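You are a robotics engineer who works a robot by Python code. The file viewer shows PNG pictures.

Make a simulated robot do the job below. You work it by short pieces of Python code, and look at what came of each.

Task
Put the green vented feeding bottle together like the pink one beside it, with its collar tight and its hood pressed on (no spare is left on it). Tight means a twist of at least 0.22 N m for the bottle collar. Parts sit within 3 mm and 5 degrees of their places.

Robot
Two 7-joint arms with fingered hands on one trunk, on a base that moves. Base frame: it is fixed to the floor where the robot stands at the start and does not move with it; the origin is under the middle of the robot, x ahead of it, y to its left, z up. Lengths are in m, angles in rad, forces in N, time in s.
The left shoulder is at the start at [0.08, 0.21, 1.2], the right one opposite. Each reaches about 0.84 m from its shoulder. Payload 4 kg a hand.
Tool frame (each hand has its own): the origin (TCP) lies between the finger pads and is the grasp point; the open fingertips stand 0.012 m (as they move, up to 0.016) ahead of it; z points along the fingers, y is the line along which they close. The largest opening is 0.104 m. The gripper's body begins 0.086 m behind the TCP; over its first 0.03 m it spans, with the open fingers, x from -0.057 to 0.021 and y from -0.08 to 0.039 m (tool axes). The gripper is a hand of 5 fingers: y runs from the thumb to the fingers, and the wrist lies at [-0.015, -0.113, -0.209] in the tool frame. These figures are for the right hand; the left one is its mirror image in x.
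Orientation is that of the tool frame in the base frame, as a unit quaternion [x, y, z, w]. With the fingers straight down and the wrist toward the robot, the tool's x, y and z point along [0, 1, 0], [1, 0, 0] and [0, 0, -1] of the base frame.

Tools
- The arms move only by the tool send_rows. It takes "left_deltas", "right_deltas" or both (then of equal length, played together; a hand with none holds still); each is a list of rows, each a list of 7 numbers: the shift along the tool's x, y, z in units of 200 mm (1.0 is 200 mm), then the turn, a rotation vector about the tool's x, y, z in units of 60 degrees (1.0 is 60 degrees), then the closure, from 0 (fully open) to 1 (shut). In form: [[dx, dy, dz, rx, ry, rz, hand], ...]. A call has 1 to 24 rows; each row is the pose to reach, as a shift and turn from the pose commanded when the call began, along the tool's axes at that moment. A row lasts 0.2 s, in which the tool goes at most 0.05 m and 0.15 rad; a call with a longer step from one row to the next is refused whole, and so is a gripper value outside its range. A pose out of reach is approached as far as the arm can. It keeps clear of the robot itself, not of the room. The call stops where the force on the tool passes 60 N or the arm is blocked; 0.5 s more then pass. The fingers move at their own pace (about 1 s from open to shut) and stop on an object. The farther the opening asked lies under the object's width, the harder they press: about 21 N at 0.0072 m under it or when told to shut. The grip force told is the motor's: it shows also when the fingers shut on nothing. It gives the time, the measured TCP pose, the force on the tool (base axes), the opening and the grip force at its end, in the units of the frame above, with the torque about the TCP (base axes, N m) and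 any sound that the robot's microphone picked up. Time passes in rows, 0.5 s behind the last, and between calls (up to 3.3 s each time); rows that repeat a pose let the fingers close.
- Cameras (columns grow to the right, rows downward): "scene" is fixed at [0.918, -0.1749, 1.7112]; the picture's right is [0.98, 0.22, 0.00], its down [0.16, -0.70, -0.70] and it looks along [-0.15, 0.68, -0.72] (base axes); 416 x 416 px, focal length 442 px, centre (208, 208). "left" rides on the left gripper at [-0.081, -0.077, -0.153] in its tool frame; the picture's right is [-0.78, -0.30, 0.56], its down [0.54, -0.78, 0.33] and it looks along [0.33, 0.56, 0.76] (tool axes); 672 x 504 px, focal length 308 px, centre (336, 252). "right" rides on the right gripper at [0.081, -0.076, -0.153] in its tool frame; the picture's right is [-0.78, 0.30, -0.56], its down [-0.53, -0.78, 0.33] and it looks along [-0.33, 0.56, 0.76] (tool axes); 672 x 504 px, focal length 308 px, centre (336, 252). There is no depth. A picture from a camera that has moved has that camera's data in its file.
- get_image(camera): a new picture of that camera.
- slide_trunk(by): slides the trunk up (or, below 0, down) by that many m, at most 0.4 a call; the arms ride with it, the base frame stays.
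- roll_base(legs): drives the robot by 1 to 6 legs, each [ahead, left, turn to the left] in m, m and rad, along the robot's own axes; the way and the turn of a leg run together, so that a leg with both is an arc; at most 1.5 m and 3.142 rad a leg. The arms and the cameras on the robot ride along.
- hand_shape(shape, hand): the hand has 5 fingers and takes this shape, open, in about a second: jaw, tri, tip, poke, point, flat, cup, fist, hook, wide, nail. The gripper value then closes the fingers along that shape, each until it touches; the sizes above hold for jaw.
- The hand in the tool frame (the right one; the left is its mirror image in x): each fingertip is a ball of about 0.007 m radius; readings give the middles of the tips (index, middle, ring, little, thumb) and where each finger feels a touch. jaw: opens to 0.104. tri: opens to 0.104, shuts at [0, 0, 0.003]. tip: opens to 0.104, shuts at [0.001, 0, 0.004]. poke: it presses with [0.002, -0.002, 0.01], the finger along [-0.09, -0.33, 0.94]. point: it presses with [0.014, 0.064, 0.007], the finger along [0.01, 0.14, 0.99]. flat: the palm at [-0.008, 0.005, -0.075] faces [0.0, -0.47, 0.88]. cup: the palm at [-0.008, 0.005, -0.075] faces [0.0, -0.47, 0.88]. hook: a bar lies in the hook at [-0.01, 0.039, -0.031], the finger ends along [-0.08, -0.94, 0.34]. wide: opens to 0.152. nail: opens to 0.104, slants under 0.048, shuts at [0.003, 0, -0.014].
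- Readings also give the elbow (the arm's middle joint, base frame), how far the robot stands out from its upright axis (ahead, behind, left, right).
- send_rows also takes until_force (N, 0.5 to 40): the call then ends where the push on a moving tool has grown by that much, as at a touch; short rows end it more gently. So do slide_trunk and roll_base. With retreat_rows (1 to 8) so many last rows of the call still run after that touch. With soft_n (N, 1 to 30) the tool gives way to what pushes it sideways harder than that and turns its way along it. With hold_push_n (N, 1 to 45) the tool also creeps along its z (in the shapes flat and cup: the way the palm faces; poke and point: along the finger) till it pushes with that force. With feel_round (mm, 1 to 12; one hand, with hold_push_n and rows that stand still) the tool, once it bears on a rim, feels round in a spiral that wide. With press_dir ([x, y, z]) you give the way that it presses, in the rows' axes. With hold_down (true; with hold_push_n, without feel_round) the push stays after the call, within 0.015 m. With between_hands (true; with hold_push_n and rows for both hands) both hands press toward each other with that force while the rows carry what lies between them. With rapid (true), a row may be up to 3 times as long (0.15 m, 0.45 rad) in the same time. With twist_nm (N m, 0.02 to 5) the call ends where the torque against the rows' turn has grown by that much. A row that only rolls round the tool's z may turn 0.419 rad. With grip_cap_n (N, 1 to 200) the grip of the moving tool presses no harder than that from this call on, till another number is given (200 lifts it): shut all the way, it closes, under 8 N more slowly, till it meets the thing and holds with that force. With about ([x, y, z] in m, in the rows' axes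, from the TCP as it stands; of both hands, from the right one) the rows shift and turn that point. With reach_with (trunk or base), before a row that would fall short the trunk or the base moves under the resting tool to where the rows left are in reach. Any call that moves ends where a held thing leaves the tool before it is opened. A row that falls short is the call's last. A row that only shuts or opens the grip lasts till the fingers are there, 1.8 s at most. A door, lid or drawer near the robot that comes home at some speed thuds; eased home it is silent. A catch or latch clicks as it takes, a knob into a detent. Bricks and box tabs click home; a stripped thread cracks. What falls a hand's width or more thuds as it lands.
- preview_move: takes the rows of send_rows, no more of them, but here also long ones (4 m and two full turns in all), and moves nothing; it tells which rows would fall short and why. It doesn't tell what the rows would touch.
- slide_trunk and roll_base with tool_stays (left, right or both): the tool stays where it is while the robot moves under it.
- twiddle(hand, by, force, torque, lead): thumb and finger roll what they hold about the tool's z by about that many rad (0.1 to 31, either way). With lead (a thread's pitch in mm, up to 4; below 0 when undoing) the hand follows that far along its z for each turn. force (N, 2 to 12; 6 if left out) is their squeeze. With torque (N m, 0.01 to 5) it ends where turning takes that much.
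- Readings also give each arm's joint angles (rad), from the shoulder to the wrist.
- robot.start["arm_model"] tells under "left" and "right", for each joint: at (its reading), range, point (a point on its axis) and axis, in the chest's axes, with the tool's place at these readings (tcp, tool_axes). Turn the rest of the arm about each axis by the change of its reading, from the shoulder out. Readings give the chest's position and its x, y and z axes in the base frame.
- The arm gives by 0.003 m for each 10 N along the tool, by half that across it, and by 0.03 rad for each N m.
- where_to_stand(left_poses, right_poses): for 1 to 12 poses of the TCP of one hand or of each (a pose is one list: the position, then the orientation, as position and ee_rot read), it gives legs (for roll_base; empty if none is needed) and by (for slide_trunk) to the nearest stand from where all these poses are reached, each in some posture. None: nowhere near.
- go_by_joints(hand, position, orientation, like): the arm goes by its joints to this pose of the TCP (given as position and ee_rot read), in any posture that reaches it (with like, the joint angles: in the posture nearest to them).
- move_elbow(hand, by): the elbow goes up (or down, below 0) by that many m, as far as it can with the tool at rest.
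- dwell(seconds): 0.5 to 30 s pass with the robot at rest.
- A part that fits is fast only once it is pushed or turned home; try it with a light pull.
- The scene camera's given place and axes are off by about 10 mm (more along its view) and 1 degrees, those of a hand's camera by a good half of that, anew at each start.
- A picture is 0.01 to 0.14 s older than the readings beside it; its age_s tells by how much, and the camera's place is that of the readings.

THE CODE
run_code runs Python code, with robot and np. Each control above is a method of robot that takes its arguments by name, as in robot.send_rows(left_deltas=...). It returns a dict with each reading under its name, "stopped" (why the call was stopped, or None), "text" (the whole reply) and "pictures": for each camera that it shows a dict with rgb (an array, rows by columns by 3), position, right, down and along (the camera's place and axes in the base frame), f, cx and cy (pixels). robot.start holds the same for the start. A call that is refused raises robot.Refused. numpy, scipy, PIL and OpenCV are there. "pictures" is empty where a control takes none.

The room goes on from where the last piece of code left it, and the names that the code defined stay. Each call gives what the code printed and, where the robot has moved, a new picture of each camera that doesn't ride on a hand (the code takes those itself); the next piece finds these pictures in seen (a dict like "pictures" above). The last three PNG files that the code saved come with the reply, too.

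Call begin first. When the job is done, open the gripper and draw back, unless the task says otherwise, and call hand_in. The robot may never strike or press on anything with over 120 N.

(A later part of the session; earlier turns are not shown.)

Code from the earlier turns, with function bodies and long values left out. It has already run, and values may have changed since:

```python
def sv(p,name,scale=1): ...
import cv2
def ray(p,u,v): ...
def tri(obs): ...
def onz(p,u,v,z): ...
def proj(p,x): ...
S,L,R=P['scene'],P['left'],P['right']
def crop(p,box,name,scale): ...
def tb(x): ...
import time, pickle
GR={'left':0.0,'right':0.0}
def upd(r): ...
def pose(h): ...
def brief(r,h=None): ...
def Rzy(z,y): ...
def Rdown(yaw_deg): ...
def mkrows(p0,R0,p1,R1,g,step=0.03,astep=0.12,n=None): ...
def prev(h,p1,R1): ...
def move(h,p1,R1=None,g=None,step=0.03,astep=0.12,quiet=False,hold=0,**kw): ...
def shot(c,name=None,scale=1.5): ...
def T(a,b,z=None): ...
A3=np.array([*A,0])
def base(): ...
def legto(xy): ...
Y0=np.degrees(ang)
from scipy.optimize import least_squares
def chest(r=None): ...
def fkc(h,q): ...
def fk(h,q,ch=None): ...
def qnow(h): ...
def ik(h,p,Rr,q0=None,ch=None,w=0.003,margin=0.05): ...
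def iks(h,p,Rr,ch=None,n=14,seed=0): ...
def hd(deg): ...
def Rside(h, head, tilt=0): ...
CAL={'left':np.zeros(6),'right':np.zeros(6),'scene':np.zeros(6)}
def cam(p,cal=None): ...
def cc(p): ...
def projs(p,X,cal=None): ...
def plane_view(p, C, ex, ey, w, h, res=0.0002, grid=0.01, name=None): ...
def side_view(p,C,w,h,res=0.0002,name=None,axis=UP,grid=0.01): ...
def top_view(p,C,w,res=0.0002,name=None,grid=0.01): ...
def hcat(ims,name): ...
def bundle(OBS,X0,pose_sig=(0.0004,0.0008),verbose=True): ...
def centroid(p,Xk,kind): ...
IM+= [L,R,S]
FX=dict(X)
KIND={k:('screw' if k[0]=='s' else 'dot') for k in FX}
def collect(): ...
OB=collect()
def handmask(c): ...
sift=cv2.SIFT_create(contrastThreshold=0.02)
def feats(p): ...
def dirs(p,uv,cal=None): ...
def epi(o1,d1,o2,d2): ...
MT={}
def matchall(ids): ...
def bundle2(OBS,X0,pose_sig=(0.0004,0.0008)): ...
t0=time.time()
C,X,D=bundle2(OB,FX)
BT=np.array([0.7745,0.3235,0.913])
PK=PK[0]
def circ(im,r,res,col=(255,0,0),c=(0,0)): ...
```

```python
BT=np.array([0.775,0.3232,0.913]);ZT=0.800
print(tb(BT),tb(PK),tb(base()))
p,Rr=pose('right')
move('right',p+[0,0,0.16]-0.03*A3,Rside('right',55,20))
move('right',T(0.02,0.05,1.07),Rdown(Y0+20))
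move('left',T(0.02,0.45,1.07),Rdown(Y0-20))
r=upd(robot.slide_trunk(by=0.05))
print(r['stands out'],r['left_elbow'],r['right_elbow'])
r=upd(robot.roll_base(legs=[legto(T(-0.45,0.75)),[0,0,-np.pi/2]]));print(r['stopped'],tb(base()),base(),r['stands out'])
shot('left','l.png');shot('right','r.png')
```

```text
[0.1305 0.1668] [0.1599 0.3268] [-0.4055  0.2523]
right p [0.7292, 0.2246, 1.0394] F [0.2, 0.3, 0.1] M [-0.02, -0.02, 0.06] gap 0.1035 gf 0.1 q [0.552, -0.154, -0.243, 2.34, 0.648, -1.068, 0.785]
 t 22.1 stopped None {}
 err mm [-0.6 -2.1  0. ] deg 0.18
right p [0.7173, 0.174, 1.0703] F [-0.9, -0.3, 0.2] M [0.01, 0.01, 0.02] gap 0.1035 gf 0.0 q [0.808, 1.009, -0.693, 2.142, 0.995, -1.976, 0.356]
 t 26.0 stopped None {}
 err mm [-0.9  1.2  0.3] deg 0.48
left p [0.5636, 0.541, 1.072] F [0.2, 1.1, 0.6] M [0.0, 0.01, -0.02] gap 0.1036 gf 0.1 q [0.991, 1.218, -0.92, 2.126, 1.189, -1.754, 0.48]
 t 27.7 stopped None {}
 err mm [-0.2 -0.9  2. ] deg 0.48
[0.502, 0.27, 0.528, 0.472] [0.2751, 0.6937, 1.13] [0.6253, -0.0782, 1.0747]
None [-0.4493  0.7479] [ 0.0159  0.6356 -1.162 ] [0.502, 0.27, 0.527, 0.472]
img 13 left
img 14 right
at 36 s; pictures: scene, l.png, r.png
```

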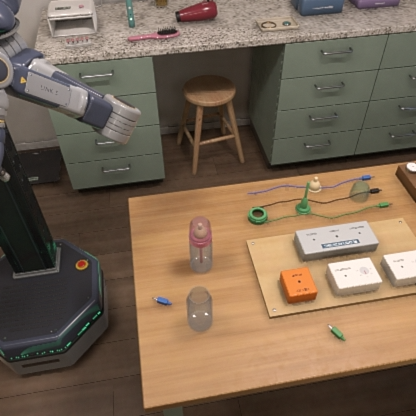

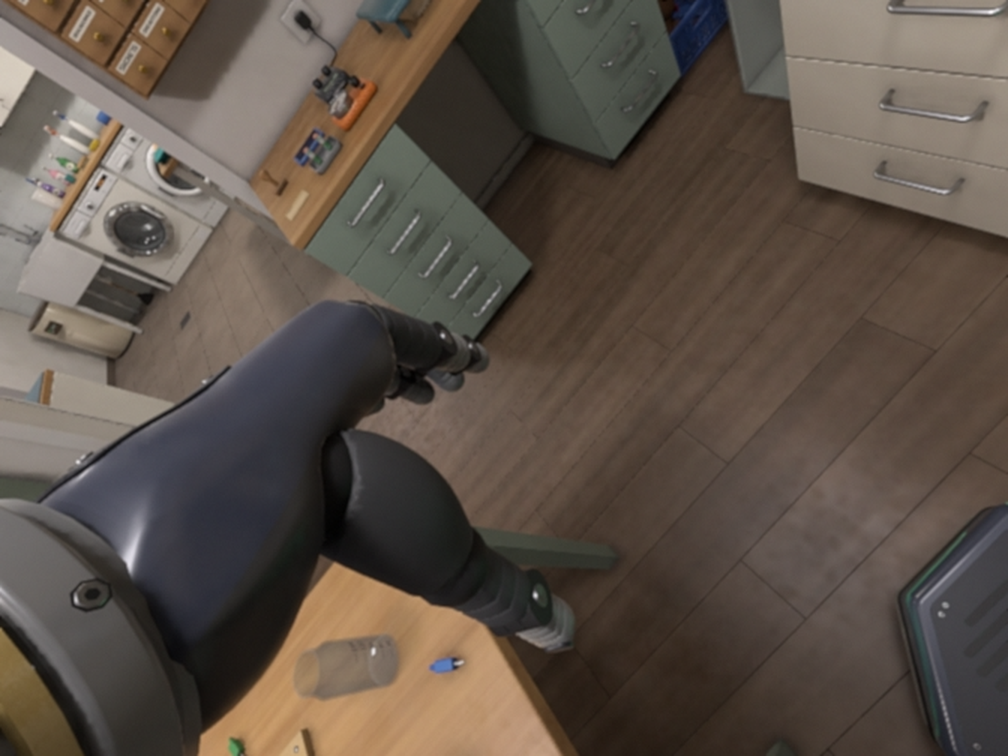

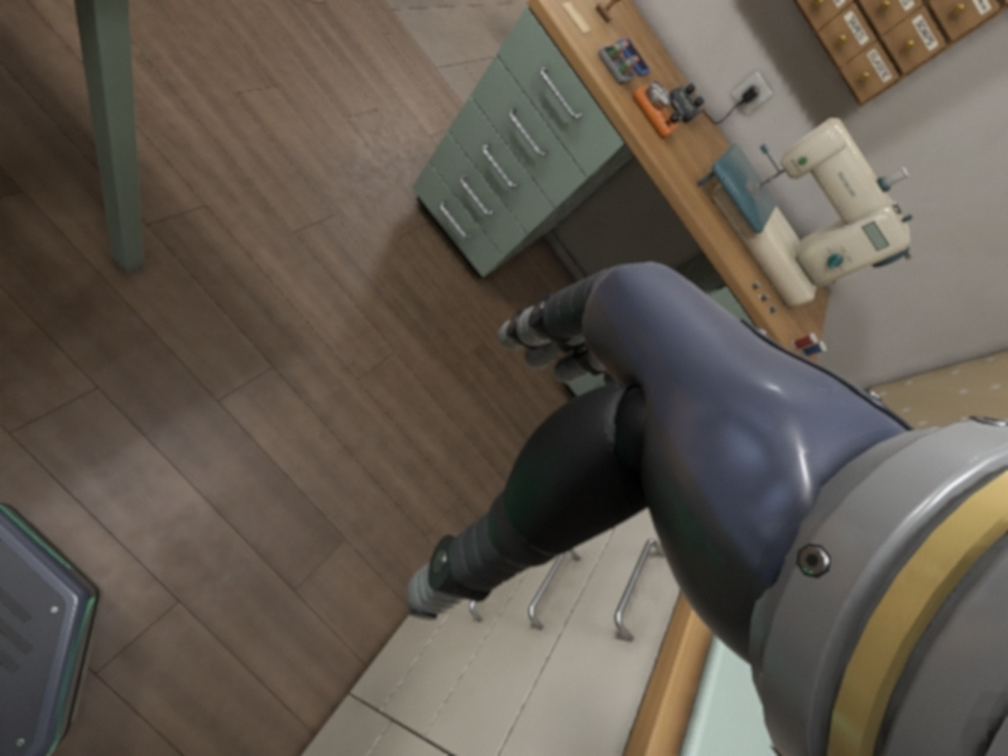

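```python
for i,u,v,z in [(13,800,180,0.08),(13,1005,235,0.08),(14,352,695,0.08),(14,420,610,0.08),(13,900,600,0.25),(14,97,600,0.25)]:
    print(tb(onz(cc(IM[i]),u/1.5,v/1.5,z)))
r=upd(robot.roll_base(legs=[legto(T(-0.45,1.0))]));print(r['stopped'],tb(base()))
r=upd(robot.roll_base(legs=[legto(T(0.42,1.0))]));print(r['stopped'],tb(base()),base())
shot('left','l.png');shot('right','r.png')
```

```text
[-1.0578 -0.2039]
[-1.0626  0.233 ]
[-1.067   0.3411]
[-1.0736  0.1183]
[-0.3375  0.4999]
[-0.5672  0.5026]
None [-0.4525  1.0026]
None [0.4313 1.0007] [ 0.7307  1.2086 -1.173 ]
img 15 left
img 16 right
at 42 s; pictures: scene, l.png, r.png
```

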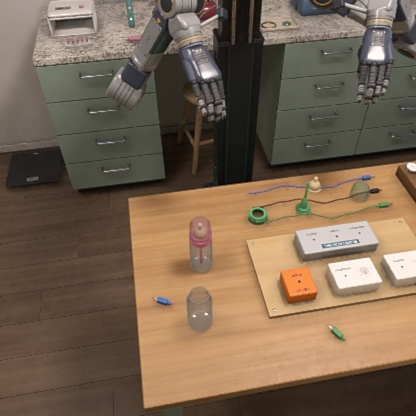

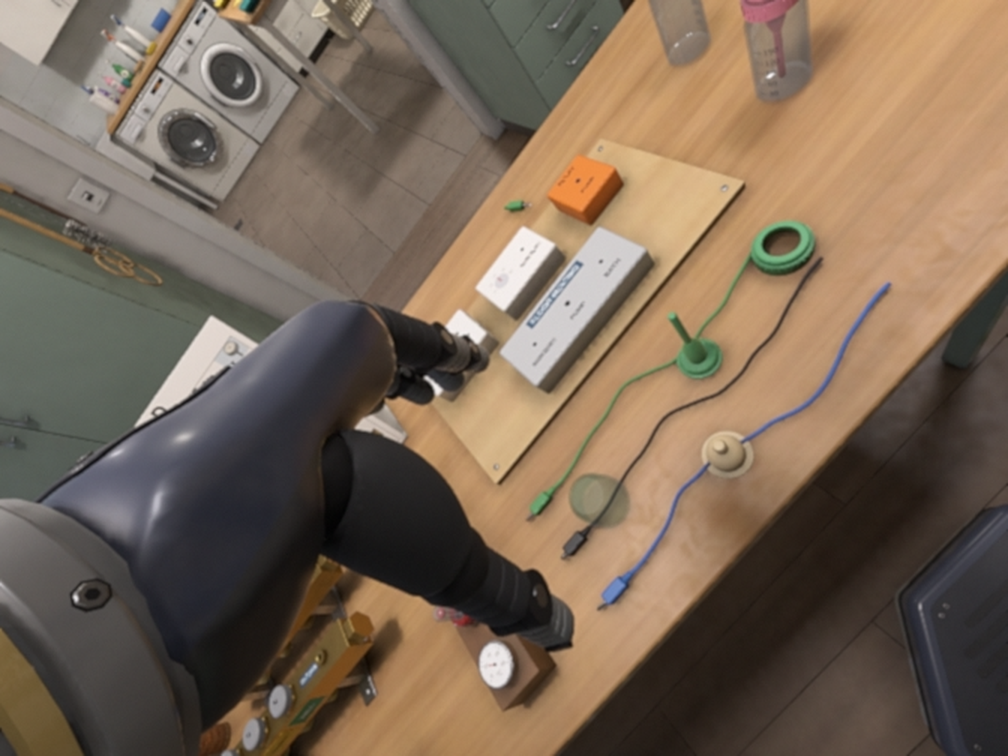

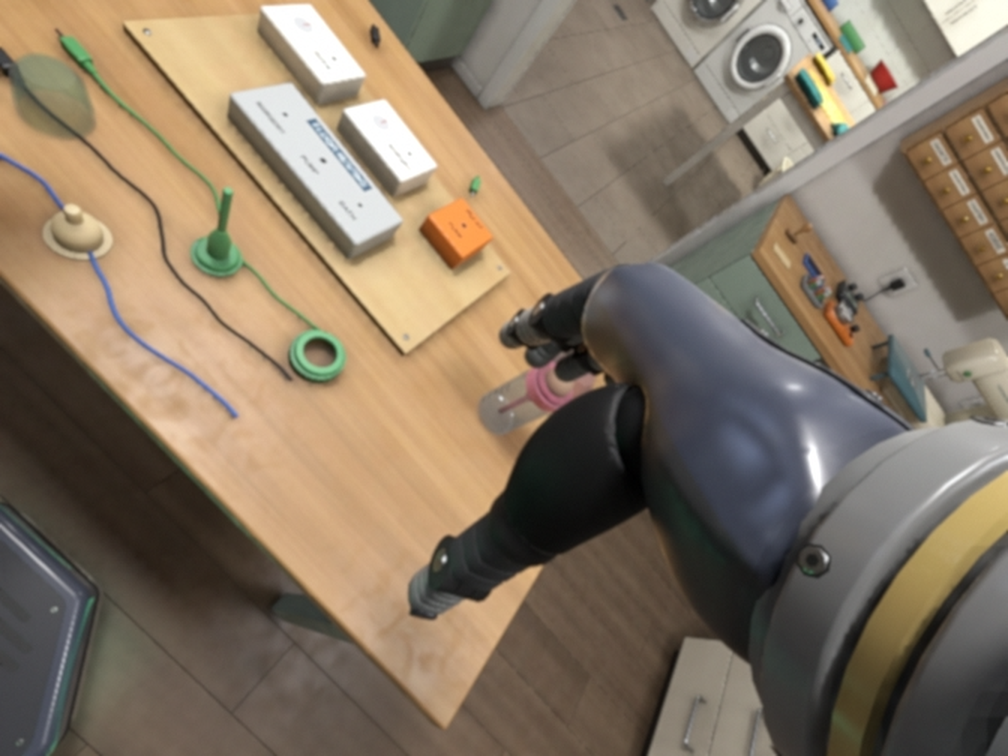

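```python
def t2(*obs): return tri([(cc(IM[i]),u/1.5,v/1.5) for i,u,v in obs])
for n,o in dict(venttip=[(15,673,317),(16,228,191),(2,343,16),(8,0,0)][:3],teattop=[(15,720,447),(16,72,211),(2,320,6)],collar=[(15,782,243),(16,319,354),(8,540,374)],hood=[(15,594,499),(16,40,85),(9,535,97)]).items():
    x,e=t2(*o);print(n,x,e,tb(x))
VT=t2((15,673,317),(16,228,191),(2,343,16))[0];TE=t2((15,720,447),(16,72,211),(2,320,6))[0];CO=t2((15,782,243),(16,319,354),(8,540,374))[0];HO=t2((15,594,499),(16,40,85),(9,535,97))[0]
hcat([top_view(IM[i],[x[0],x[1],0.802],0.08,0.00025) for x in (VT,TE) for i in (15,16)],'a.png')
hcat([top_view(IM[i],[x[0],x[1],0.802],0.08,0.00025) for x in (CO,HO) for i in (15,16)],'b.png')
hcat([side_view(IM[i],[x[0],x[1],0.85],0.07,0.14,0.00025) for x,i in [(VT,6),(VT,5),(VT,3),(TE,6),(CO,6)]],'c.png')
```

```text
venttip [0.9839 0.7398 0.9042] [0.0024, 0.0036, 0.0022] [0.484  0.4705]
teattop [1.0098 0.8403 0.8359] [0.002, 0.0035, 0.0027] [0.5466 0.5532]
collar [0.8603 0.6771 0.8109] [0.0019, 0.0022, 0.0006] [0.3458 0.4604]
hood [1.1463 0.8313 0.8246] [0.0036, 0.0034, 0.0039] [0.6691 0.4922]
at 42 s; pictures: a.png, b.png, c.png
```

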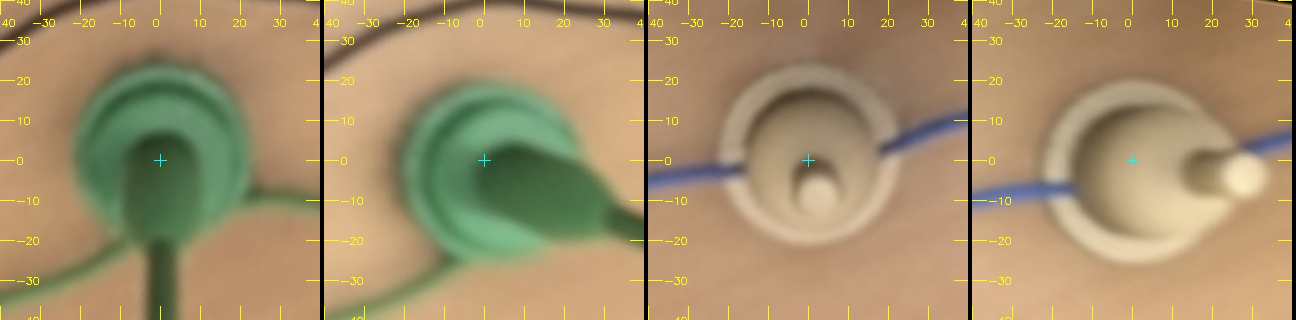

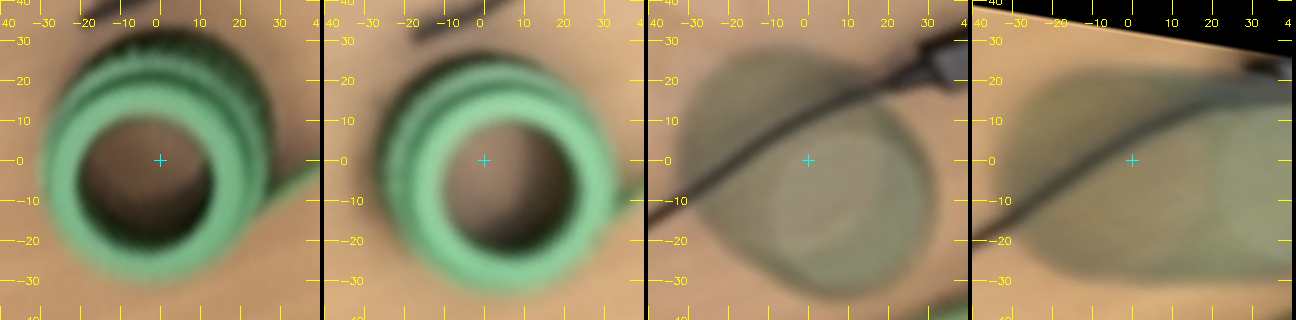

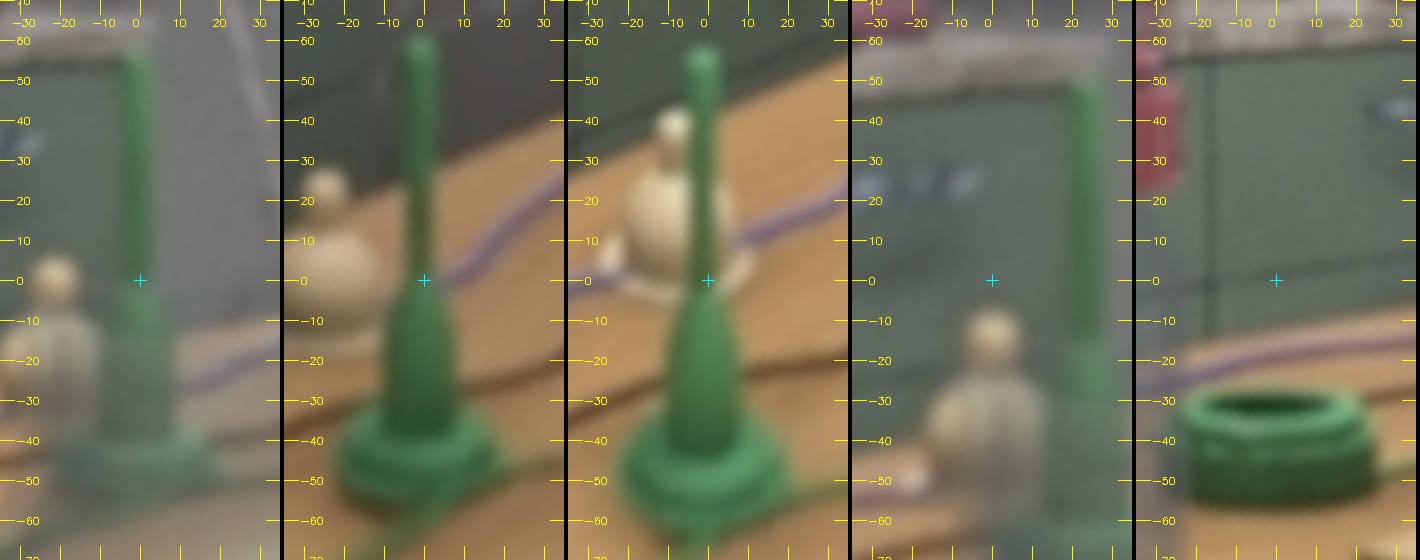

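```python
move('right',T(0.40,0.47,0.98),Rdown(Y0-90+25));shot('right','r0.png')
move('right',T(0.36,0.52,0.93),Rside('right',-40,40));shot('right','r1.png')
move('left',T(0.62,0.50,1.00),Rdown(Y0-90-30));shot('left','l0.png')
def centroid(p,Xk,kind,tol=0.008):
    uv=projs(p,Xk)[0]
    pos,M=cam(p)
    if (Xk-pos)@M[:,2]<0.05 or not(8<uv[0]<p['rgb'].shape[1]-8 and 8<uv[1]<p['rgb'].shape[0]-8): return None
    if p['cam']!='scene' and handmask(p['cam'])[int(uv[1]),int(uv[0])]==0: return None
    d=Xk-pos
    if -d[2]/np.linalg.norm(d)<0.4: return None
    Xc=Xk.copy();res=0.0003
    for it in range(4):
        im=top_view(p,Xc,0.018,res,grid=0).astype(float);n=im.shape[0]
        g=-im.sum(2) if kind=='dot' else im[...,2]/(im[...,0]+1)
        yy,xx=np.mgrid[:n,:n]-(n-1)/2;rr=np.hypot(xx,yy)*res
        ring=(rr>0.007)&(rr<0.009);bg=np.median(g[ring]);sd=g[ring].std()
        w=(g-bg)*(rr<0.007);m=w.max()
        if m<=0 or (it==3 and m<6*sd): return None
        w=np.clip(w-0.3*m,0,None)
        Xc=Xc+np.array([(w*xx).sum(),-(w*yy).sum(),0])/w.sum()*res
    if np.linalg.norm(Xc-Xk)>tol: return None
    return projs(p,Xc)[0]
OB=collect();print({k:list(d) for k,d in OB.items()})
for i in range(15,20):
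    print(i,{k:np.round(1000*(onz(cc(IM[i]),*OB[k][i],FX[k][2])-FX[k])[:2],1) for k in OB if i in OB[k]})
```

```text
right p [0.9049, 0.7036, 0.9803] F [0.1, -0.5, 0.5] M [0.01, 0.02, 0.02] gap 0.1035 gf 0.1 q [0.436, 0.949, -1.166, 1.663, 0.623, -1.384, 0.497]
 t 45.2 stopped None {}
 err mm [-1.7 -3.4  0.3] deg 0.27
img 17 right
right p [0.8517, 0.742, 0.9299] F [0.0, 0.1, -0.6] M [0.02, -0.01, 0.0] gap 0.1035 gf 0.0 q [0.768, -0.346, -0.956, 1.998, -0.297, -0.747, 1.107]
 t 48.5 stopped None {}
 err mm [ 1.3  4.4 -0.1] deg 0.55
img 18 right
left p [1.0977, 0.8219, 1.0008] F [0.1, -0.3, 0.7] M [-0.01, -0.04, 0.02] gap 0.1036 gf 0.0 q [1.004, 0.935, -1.196, 1.845, 0.956, -1.386, 0.052]
 t 50.0 stopped None {}
 err mm [-0.3  2.4  0.8] deg 0.24
img 19 left
{'s1': [0, 1, 2, 3, 4, 5, 7, 8, 9, 15, 16, 19], 's2': [2, 3, 4, 7, 8, 10, 11, 15, 16, 18], 's3': [0, 1, 7, 8, 9, 15, 16, 17, 18], 'or': [1, 2, 4, 5, 7, 8, 9, 10, 15, 16, 18, 19], 'gc': [0, 1, 2, 3, 7, 8, 9, 10, 15, 16, 17, 18, 19], 'gn': [0, 1, 2, 3, 4, 7, 8, 9, 10, 15, 16, 17, 18, 19], 'gf': [0, 1, 2, 7, 8, 9, 10, 15, 16, 17, 18], 'w1': [2, 4, 7, 8, 10, 15, 16, 17, 18, 19]}
15 {'s1': array([2.8, 4.2]), 's2': array([2.9, 5. ]), 's3': array([3.9, 5.5]), 'or': array([2.7, 4.9]), 'gc': array([2., 4.]), 'gn': array([2.2, 4. ]), 'gf': array([1.9, 3.8]), 'w1': array([1.9, 4.3])}
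16 {'s1': array([ 2.5, -2.9]), 's2': array([ 4.3, -5. ]), 's3': array([ 5.6, -0.4]), 'or': array([ 3.3, -3.5]), 'gc': array([ 3.8, -2.3]), 'gn': array([ 3.5, -2.6]), 'gf': array([ 4.1, -2.2]), 'w1': array([ 3.9, -3.1])}
17 {'s3': array([0.7, 0.5]), 'gc': array([-0.3, -0.4]), 'gn': array([-0.1, -0.4]), 'gf': array([-0.4, -0.5]), 'w1': array([-0.7, -0. ])}
18 {'s2': array([ 1.7, -5.5]), 's3': array([ 3.5, -0.6]), 'or': array([ 1.7, -4.3]), 'gc': array([ 2.1, -3.1]), 'gn': array([ 1.8, -3.4]), 'gf': array([ 2.4, -2.9]), 'w1': array([ 2.5, -4. ])}
19 {'s1': array([2.4, 3.1]), 'or': array([2.4, 3.8]), 'gc': array([2.2, 2.8]), 'gn': array([2.2, 2.8]), 'w1': array([1.9, 3.1])}
at 50 s; pictures: scene, r0.png, r1.png, l0.png
```

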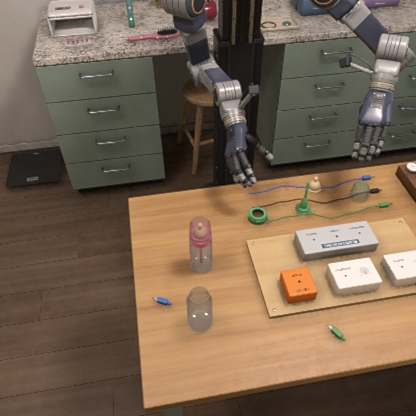

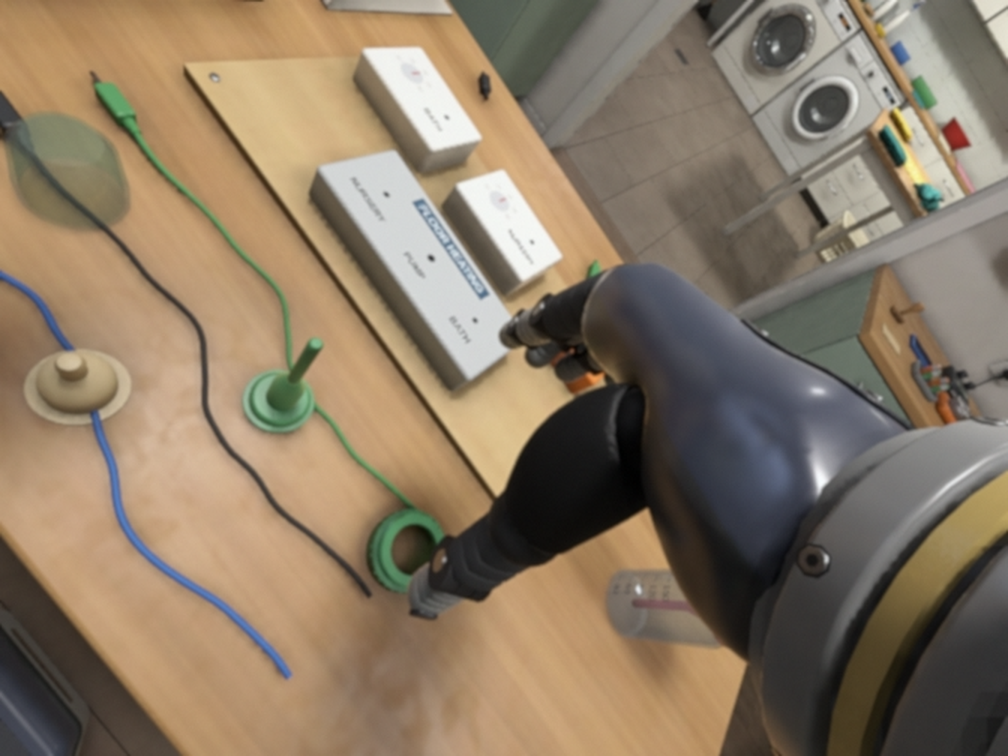

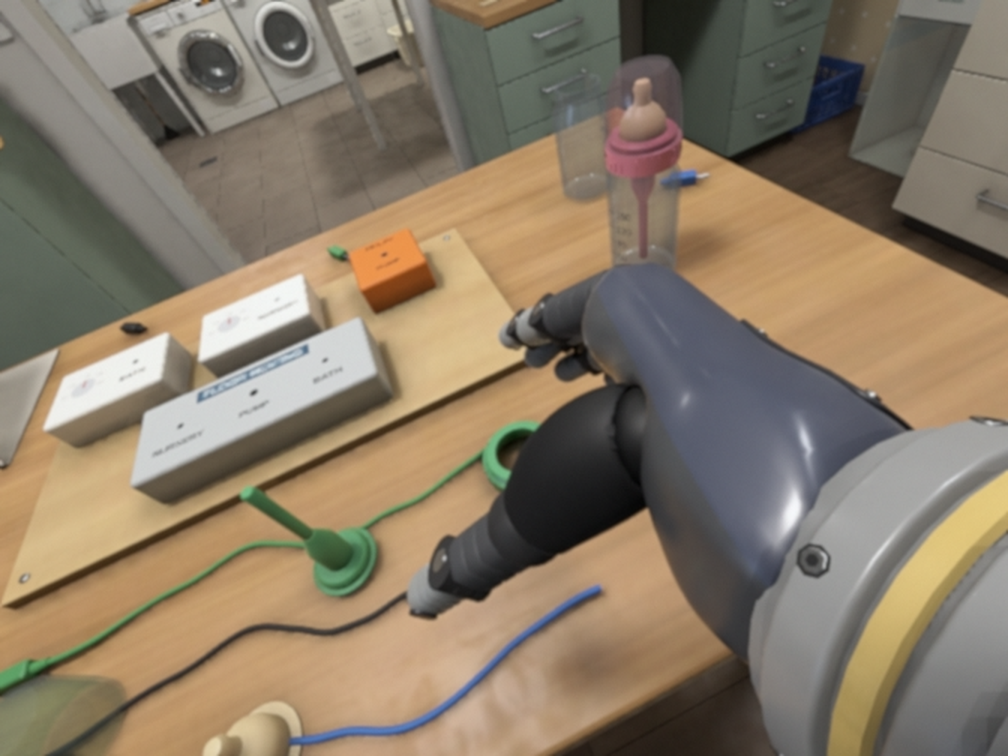

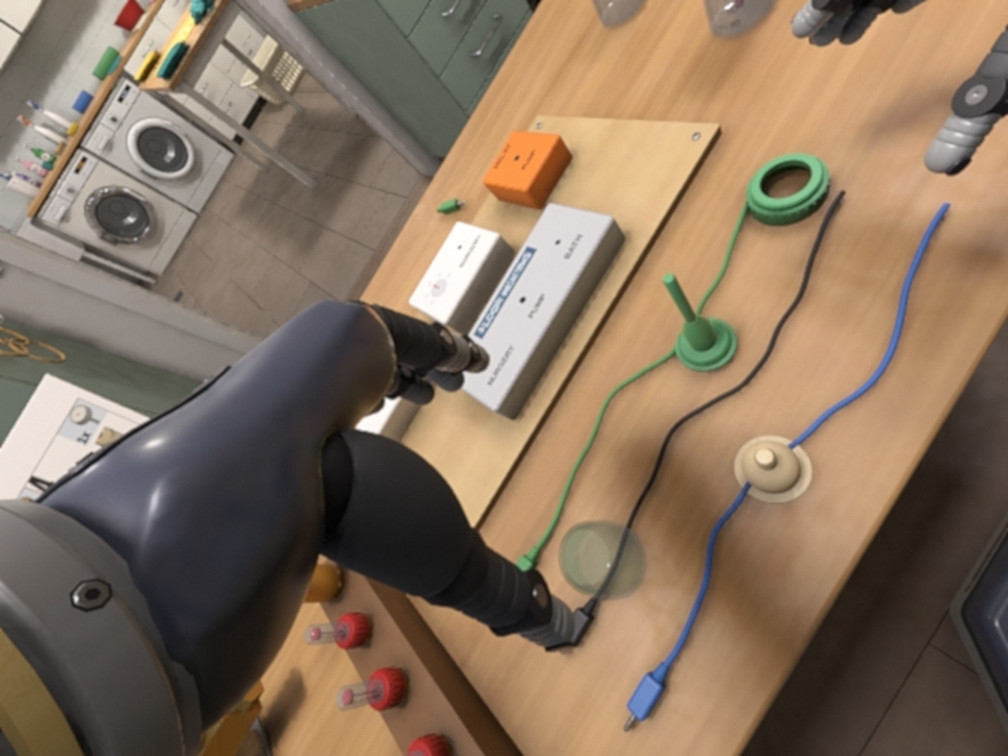

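```python
def resid(i):
    d={k:centroid(IM[i],FX[k],KIND[k]) for k in FX}
    print(i,{k:np.round(1000*(onz(cc(IM[i]),*v,FX[k][2])-FX[k])[:2],1) for k,v in d.items() if v is not None})
for k in range(2):
    r=upd(robot.dwell(seconds=1.5));brief(r);print(r['chest position'],r['robot x, y, heading'])
    for c in ['left','right']:
        p=shot(c);print(p['position'],p['along']);resid(p['id'])
print(IM[18]['position'],IM[18]['along'],IM[19]['position'],IM[19]['along'])
```

```text
left p [1.0978, 0.8218, 1.001] F [-0.1, 0.5, 0.5] M [-0.02, -0.07, -0.02] gap 0.1036 gf 0.0 q [1.005, 0.935, -1.196, 1.847, 0.956, -1.386, 0.052]
right p [0.8515, 0.7418, 0.9301] F [0.3, -0.1, 0.1] M [0.03, -0.03, 0.0] gap 0.1035 gf 0.1 q [0.766, -0.347, -0.953, 1.997, -0.295, -0.744, 1.103]
 t 51.5 stopped None {}
[0.7308, 1.2035, 1.2497] [0.7307, 1.2086, -1.173]
img 20 left
[1.0288 0.9074 1.1536] [ 0.2615 -0.5925 -0.762 ]
20 {'s1': array([2.4, 2.9]), 'or': array([2.3, 3.9]), 'gc': array([2.1, 2.8]), 'gn': array([2.1, 2.9]), 'w1': array([1.8, 3.2])}
img 21 right
[0.8132 0.8332 1.0893] [ 0.1795 -0.647  -0.741 ]
21 {'s2': array([ 1.8, -5.5]), 's3': array([ 3.8, -0.4]), 'or': array([ 1.9, -4.4]), 'gc': array([ 2.2, -3. ]), 'gn': array([ 1.9, -3.3]), 'gf': array([ 2.6, -2.9]), 'w1': array([ 2.6, -4. ])}
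left p [1.0978, 0.8219, 1.001] F [-0.3, 0.4, -0.3] M [0.02, -0.01, 0.01] gap 0.1036 gf 0.0 q [1.005, 0.935, -1.196, 1.847, 0.956, -1.386, 0.052]
right p [0.8515, 0.7418, 0.9301] F [-0.4, -0.8, 0.0] M [0.0, 0.0, 0.01] gap 0.1035 gf 0.0 q [0.766, -0.347, -0.953, 1.997, -0.295, -0.744, 1.103]
 t 53.0 stopped None {}
[0.7308, 1.2035, 1.2497] [0.7307, 1.2086, -1.173]
img 22 left
[1.0288 0.9074 1.1536] [ 0.2615 -0.5925 -0.762 ]
22 {'s1': array([2.3, 2.9]), 'or': array([2.3, 3.9]), 'gc': array([2.1, 2.8]), 'gn': array([2.1, 2.9]), 'w1': array([1.8, 3.2])}
img 23 right
[0.8132 0.8332 1.0893] [ 0.1795 -0.647  -0.741 ]
23 {'s2': array([ 1.9, -5.3]), 's3': array([ 3.7, -0.3]), 'or': array([ 1.9, -4.4]), 'gc': array([ 2.2, -3. ]), 'gn': array([ 1.9, -3.3]), 'gf': array([ 2.6, -2.9]), 'w1': array([ 2.6, -4. ])}
[0.8132 0.8335 1.089 ] [ 0.1801 -0.6477 -0.7403] [1.0288 0.9075 1.1534] [ 0.261  -0.5923 -0.7624]
at 53 s; pictures: scene
```

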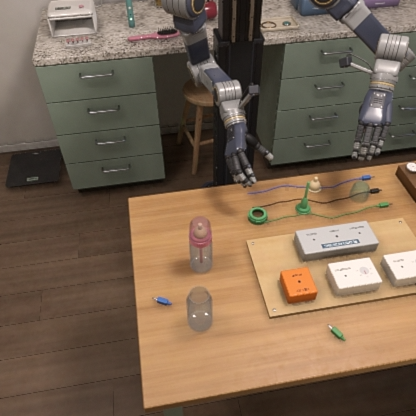

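```python
OB=collect()
for k in OB:
    for i in (20,21,22,23,12): OB[k].pop(i,None)
matchall([13,14,15,16,17,18,19]);print({k:len(v[0]) for k,v in MT.items() if k[0]>12})
C,X,D=bundle2(OB,FX,pose_sig=(0.0008,0.0015))
```

```text
{(13, 14): 25, (13, 15): 30, (13, 16): 12, (13, 17): 19, (13, 18): 16, (13, 19): 30, (14, 16): 11, (15, 16): 31, (15, 17): 56, (15, 18): 25, (15, 19): 180, (16, 17): 70, (16, 18): 52, (16, 19): 28, (17, 18): 62, (17, 19): 72, (18, 19): 31}
rms px 0.08134779355558601 0.39392892696014203
left [ 1.6326 -1.5019 -5.2731  6.6447  7.2069  4.6194] sd [0.7 0.7 1.1 1.  0.9 1.2]
right [ 6.9     6.7442 -6.5111 -2.6504  1.9947 -3.7755] sd [0.5 0.5 1.1 0.7 0.8 1.1]
scene [ 0. -0.  0. -0. -0.  0.] sd [10. 10. 10. 14. 14. 14.]
s1 [0.8619 0.5731 0.8108]
s2 [0.941  0.3836 0.8114]
s3 [1.2491 0.7353 0.8107]
or [0.9891 0.4504 0.847 ]
gc [1.0731 0.6128 0.8469]
gn [1.0158 0.5888 0.847 ]
gf [1.1304 0.6368 0.8469]
w1 [1.0961 0.4909 0.8469]
0 [ 0.1  0.4 -0.4  0.6 -1.3  1.1]
1 [ 0.3 -0.5 -0.7  0.2  1.1 -0.4]
2 [-0.  -0.4 -0.1 -0.1 -0.2  2.9]
3 [ 0.8  0.3 -0.5 -0.1 -0.1  0. ]
4 [ 0.  -0.1  0.7 -1.1 -0.5  0.3]
5 [-0.1  0.2  1.1 -0.2  2.5 -1.7]
6 [ 0.5 -0.3  0.2  0.9 -0.7 -0.8]
7 [ 0.1  0.1  0.1  0.   0.9 -1.5]
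8 [ 0.1 -0.1  0.2 -1.4 -0.2 -0.4]
9 [-0.6  1.  -2.  -0.8  1.2  0.2]
10 [ 0.6  0.4  0.2 -1.4 -0.6  1.2]
11 [ 0.  -0.3  0.1  0.5 -0.1 -0.1]
13 [ 0.1  0.   0.1  0.4 -0.4 -0.2]
14 [ 0.1 -0.1 -0.   0.1 -0.2 -0. ]
15 [-0.7 -1.4  0.   1.9  1.2  0.2]
16 [-0.8  1.3  0.6 -1.5 -1.7  0.2]
17 [-0.3 -0.2 -0.8  1.6 -0.1  0.1]
18 [-0.3  2.  -0.5 -0.4  1.1  0.4]
19 [ 0.1 -1.4  0.6  0.9 -0.2 -0.4]
at 53 s; pictures: none, as the robot has not moved
```

```python
CAL.update(C);FX.update(X)
_cam0=cam
DD=dict(D)
def cam(p,cal=None):
    if cal is None: cal=CAL[p['cam']]+DD.get(p.get('id'),0)
    return _cam0(p,cal)
VT=t2((15,673,317),(16,228,191),(17,315,345),(18,248,494),(19,670,280));print(VT);VT=VT[0]
TE=t2((15,720,447),(16,72,211),(17,68,361),(19,765,458));print(TE);TE=TE[0]
hcat([side_view(IM[i],[VT[0],VT[1],0.85],0.06,0.14,0.0002) for i in (18,17,19,16)],'a.png')
hcat([top_view(IM[i],[x[0],x[1],0.802],0.06,0.0002) for x in (VT,TE) for i in (17,19)],'b.png')
hcat([top_view(IM[i],[x[0],x[1],z],0.08,0.00025) for x,z,ii in ((CO,0.821,(16,19)),(HO,0.80,(17,19))) for i in ii],'c.png')
```

```text
(array([0.9831, 0.7392, 0.9054]), [0.0005, 0.0008, 0.0003, 0.0001, 0.0003])
(array([1.0095, 0.8391, 0.8381]), [0.0008, 0.0004, 0.001, 0.0002])
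at 53 s; pictures: a.png, b.png, c.png
```

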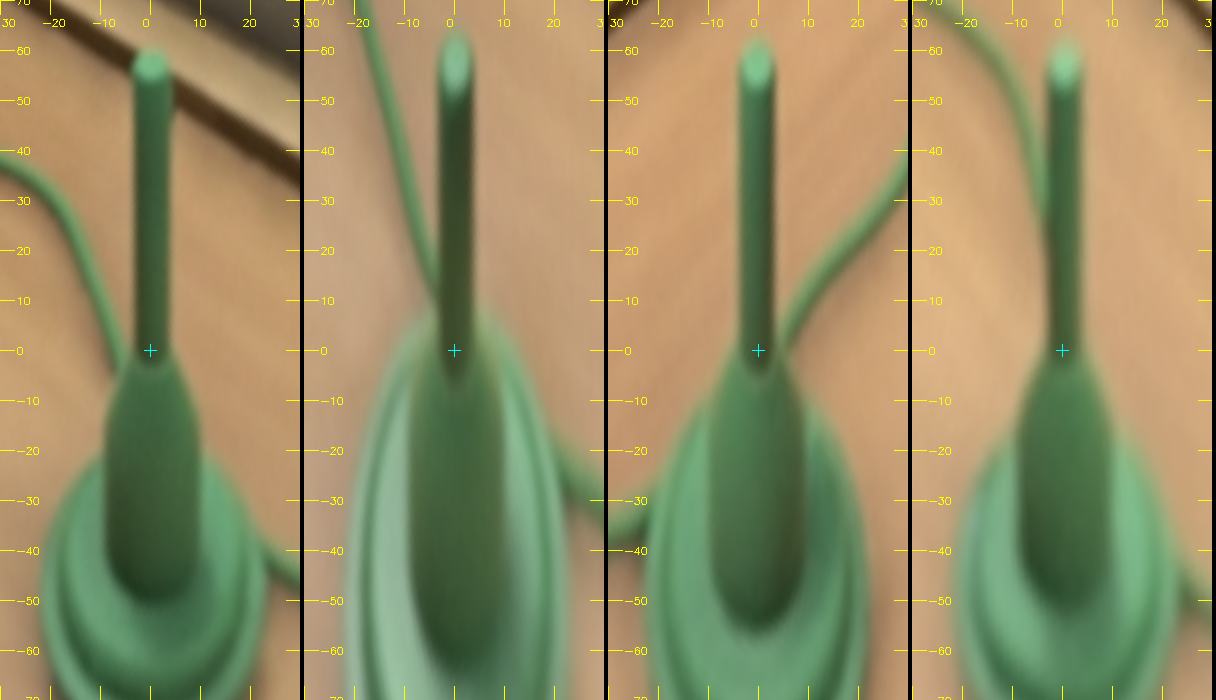

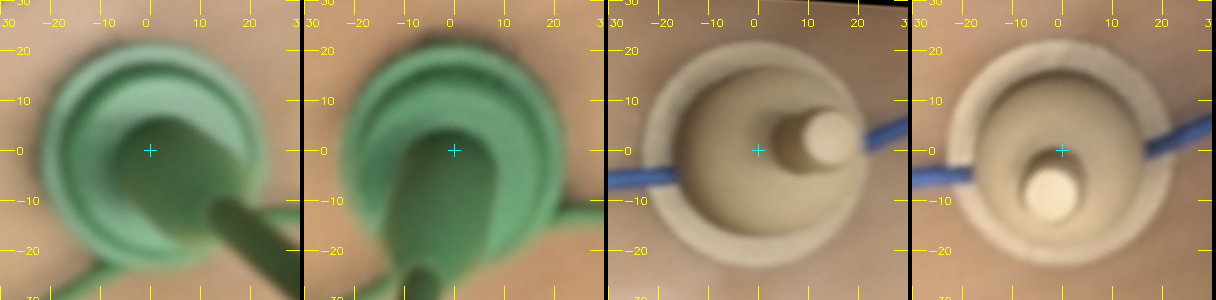

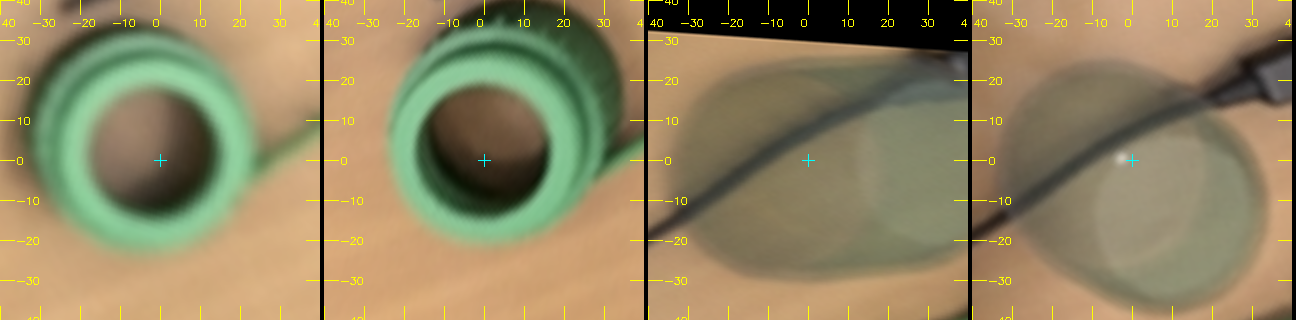

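```python
VT=np.array([0.9833,0.7390,0.9065]);TE=np.array([1.0092,0.8385,0.8385]);CO=np.array([0.8595,0.679,0.821]);HO=np.array([1.139,0.8285,0.848])
def grip(h,g,n=1,quiet=False,**kw):
    GR[h]=g
    r=upd(robot.send_rows(**{h+'_deltas':[[0,0,0,0,0,0,g]]*n},**kw))
    if not quiet: brief(r,h);print('  tips',r[h+'_fingertips'])
    return r
r=upd(robot.hand_shape(shape='tri',hand='left'));print(r['left_fingertips'],r['left_finger_gap'])
r=upd(robot.hand_shape(shape='tri',hand='right'))
for g in (0.3,0.45,0.57,0.7,0.9):
    r=grip('left',g,quiet=True);print(g,r['left_finger_gap'],r['left_fingertips'],r['left_position'])
    if g==0.57: shot('left','l0.png')
shot('left','l1.png')
shot('right','r0.png')
grip('left',0.3)
```

```text
[[-0.0084, 0.0574, 0.0028], [0.0094, 0.0589, 0.005], [0.0248, -0.0067, -0.0511], [0.036, -0.0091, -0.0557], [0.0003, -0.0586, 0.0021]] 0.1019
0.3 0.0731 [[-0.0087, 0.0422, 0.0037], [0.009, 0.0443, 0.0039], [0.0251, -0.0073, -0.0543], [0.0372, -0.0075, -0.0619], [-0.0006, -0.0432, 0.0034]] [1.0978, 0.8219, 1.001]
0.45 0.0562 [[-0.0093, 0.0345, 0.0043], [0.0083, 0.0352, 0.0036], [0.0251, -0.0073, -0.0543], [0.0361, -0.0081, -0.0623], [0.0008, -0.0357, 0.0017]] [1.0978, 0.8219, 1.001]
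0.57 0.0445 [[-0.0086, 0.0294, 0.004], [0.0087, 0.0298, 0.0037], [0.0252, -0.0069, -0.0557], [0.0361, -0.0081, -0.0623], [0.0002, -0.0294, 0.003]] [1.0978, 0.8219, 1.001]
img 24 left
0.7 0.0302 [[-0.0079, 0.0221, 0.0041], [0.0085, 0.0226, 0.0029], [0.0252, -0.0069, -0.0557], [0.0365, -0.0073, -0.0625], [0.0004, -0.0227, 0.0034]] [1.0977, 0.8219, 1.001]
0.9 0.0103 [[-0.0092, 0.0123, 0.0037], [0.0096, 0.0124, 0.0034], [0.0252, -0.0069, -0.0557], [0.0357, -0.0082, -0.0614], [0.0004, -0.0117, 0.0032]] [1.0978, 0.8219, 1.001]
img 25 left
img 26 right
left p [1.0977, 0.8219, 1.001] F [0.3, -1.0, 0.2] M [-0.02, -0.03, 0.0] gap 0.0748 gf 0.1 q [1.005, 0.935, -1.196, 1.847, 0.956, -1.386, 0.052]
 t 61.0 stopped None {}
  tips [[-0.0088, 0.0429, 0.0039], [0.0086, 0.0425, 0.0035], [0.0245, -0.0066, -0.0549], [0.0357, -0.0082, -0.0614], [0.0, -0.0443, 0.0022]]
at 61 s; pictures: scene, l0.png, l1.png, r0.png
```

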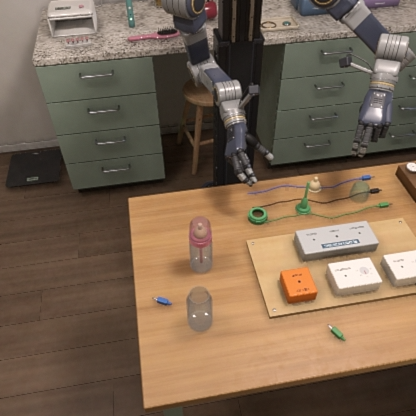

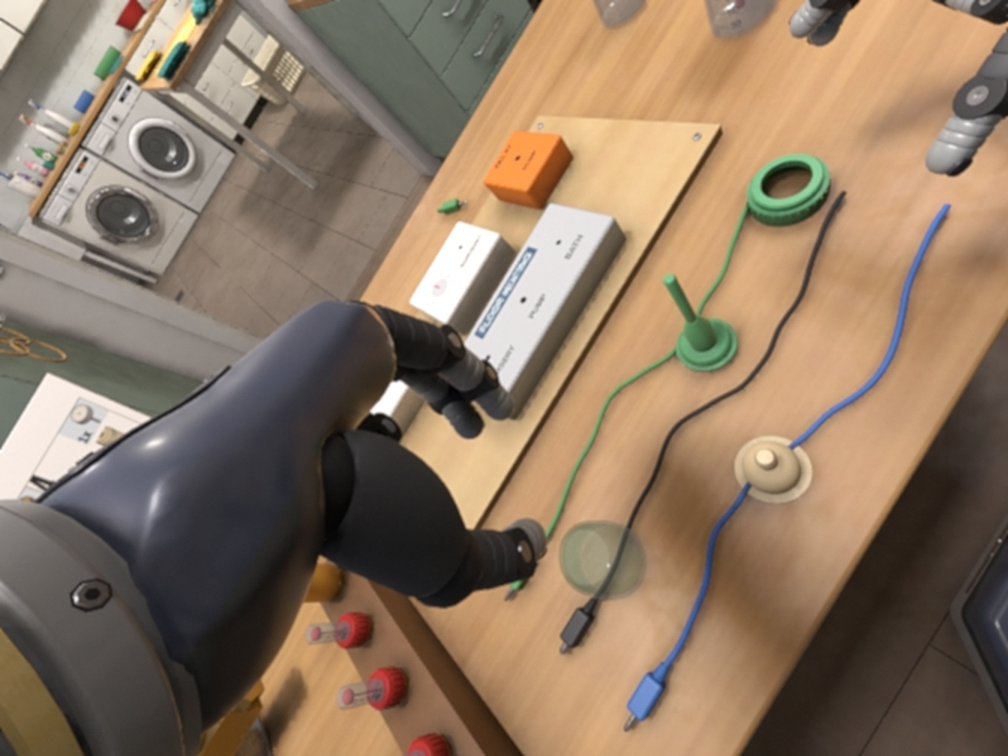

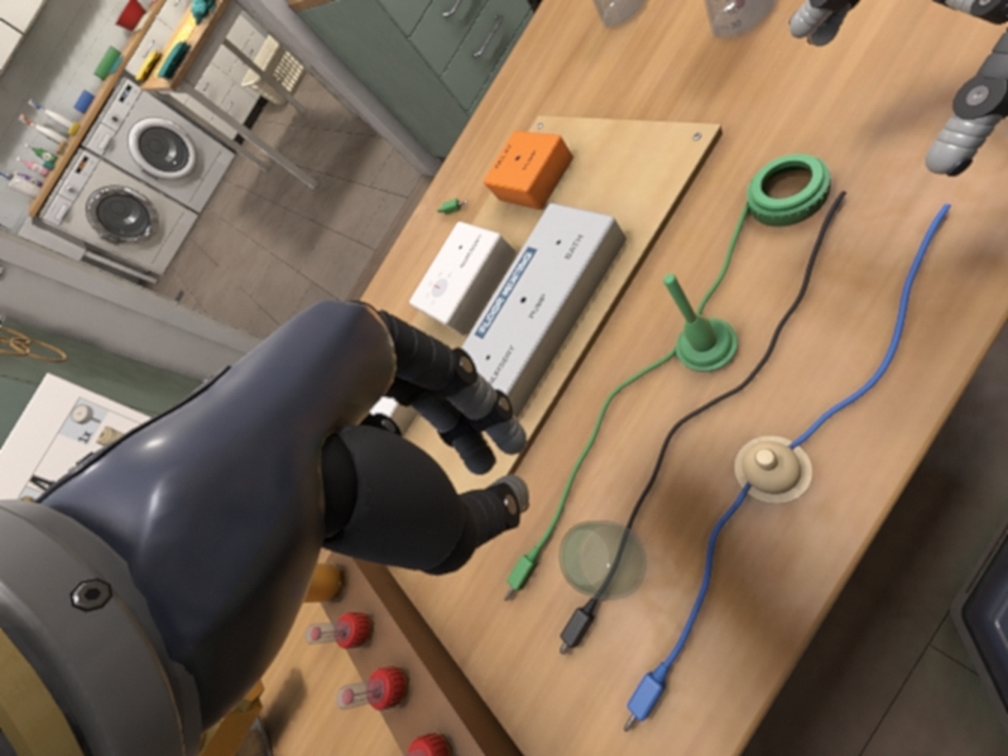

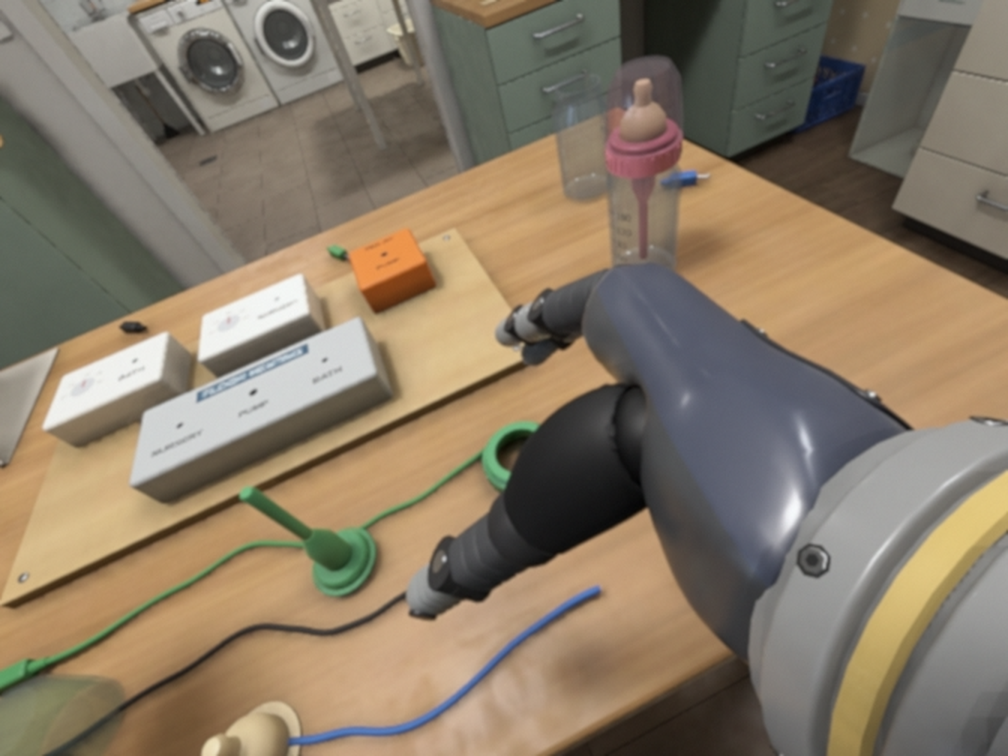

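```python
def rel(h,d=(0,0,0),rv=(0,0,0),g=None,step=0.01,astep=0.08,hold=0,quiet=False,**kw):
    if g is not None: GR[h]=g
    d=np.array(d,float);rv=np.array(rv,float)
    n=max(1,int(np.ceil(max(np.linalg.norm(d)/step,np.linalg.norm(rv)/astep)-1e-6)))
    rows=[list(d*i/n/0.2)+list(rv*i/n/(np.pi/3))+[GR[h]] for i in range(1,n+1)]
    rows+= [rows[-1]]*hold
    r=upd(robot.send_rows(**{h+'_deltas':rows},**kw))
    if not quiet: brief(r,h)
    return r
def relw(h,d=(0,0,0),rv=(0,0,0),**kw):
    Ri=pose(h)[1].inv();return rel(h,Ri.apply(d),Ri.apply(rv),**kw)
move('left',T(0.76,0.60,1.08),Rdown(Y0-90-30))
move('right',T(0.38,0.52,0.99),Rdown(Y0-90+20))
move('right',[VT[0],VT[1],0.935],Rdown(Y0-90+20),g=0.55)
p=shot('right','r0.png')
hcat([top_view(p,VT,0.06,0.0002),top_view(p,[VT[0],VT[1],0.802],0.06,0.0002)],'a.png')
for h,pp,RR in [('right',T(0.38,0.57,1.03),Rside('right',0)),('left',T(0.46,0.57,1.03),Rside('left',180))]:
    for q,e,m in iks(h,pp,RR,n=4): print(h,q,tb(e),e[2],round(m,2))
```

```text
left p [1.1901, 0.9607, 1.0785] F [0.4, 0.0, 0.0] M [0.01, -0.01, -0.02] gap 0.0747 gf 0.0 q [1.449, 1.044, -0.96, 1.963, 1.388, -1.655, -0.246]
 t 63.3 stopped None {}
 err mm [ 1.5 -5.1 -1.5] deg 0.3
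right p [0.868, 0.7435, 0.9905] F [-0.6, -1.7, -0.4] M [0.0, 0.0, 0.02] gap 0.102 gf 0.0 q [0.435, 0.73, -1.019, 1.897, 0.424, -1.609, 0.478]
 t 66.2 stopped None {}
 err mm [-0.9 -1.9  0.5] deg 0.52
right p [0.9828, 0.7387, 0.9341] F [-1.1, 0.5, -1.1] M [-0.01, 0.0, -0.02] gap 0.0464 gf 0.0 q [0.086, 0.82, -1.028, 1.477, 0.319, -1.374, 0.658]
 t 67.7 stopped None {}
 err mm [-0.5 -0.3 -0.9] deg 0.29
img 27 right
right [ 0.6849 -0.1302 -0.4368  1.8291  1.458  -1.1896  0.1515] [0.2476 0.9673] 0.9533846438432569 0.74
right [-0.0185 -0.1194  0.1946  1.8292  1.5214 -1.1028  0.1587] [0.221  0.9732] 0.9529633328549463 0.74
right [ 1.3741  0.9967 -2.1551  1.8291  0.3175  0.3561  2.0538] [-0.0381  0.8842] 1.0947828020818253 0.41
right [-1.8175 -1.0598  0.9516  1.8294  0.5605  0.3897  1.8564] [-0.0453  0.8688] 1.1119459629851787 0.05
left [ 1.2369 -0.2402 -0.9246  1.838   1.3419 -1.2758  0.1242] [0.5648 0.9598] 0.9599541237721926 0.63
left [-0.0471 -0.1301  0.1609  1.8387  1.5086 -1.039   0.1623] [0.6377 0.976 ] 0.9535721720437267 0.73
left [ 1.3536  0.9533 -2.1448  1.838   0.3242  0.3088  2.0197] [0.8866 0.8795] 1.0836223443391013 0.42
left [-1.8175 -0.9911  0.9768  1.8388  0.4947  0.3277  1.8766] [0.8914 0.8704] 1.0935995159867535 0.05
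at 68 s; pictures: scene, r0.png, a.png
```

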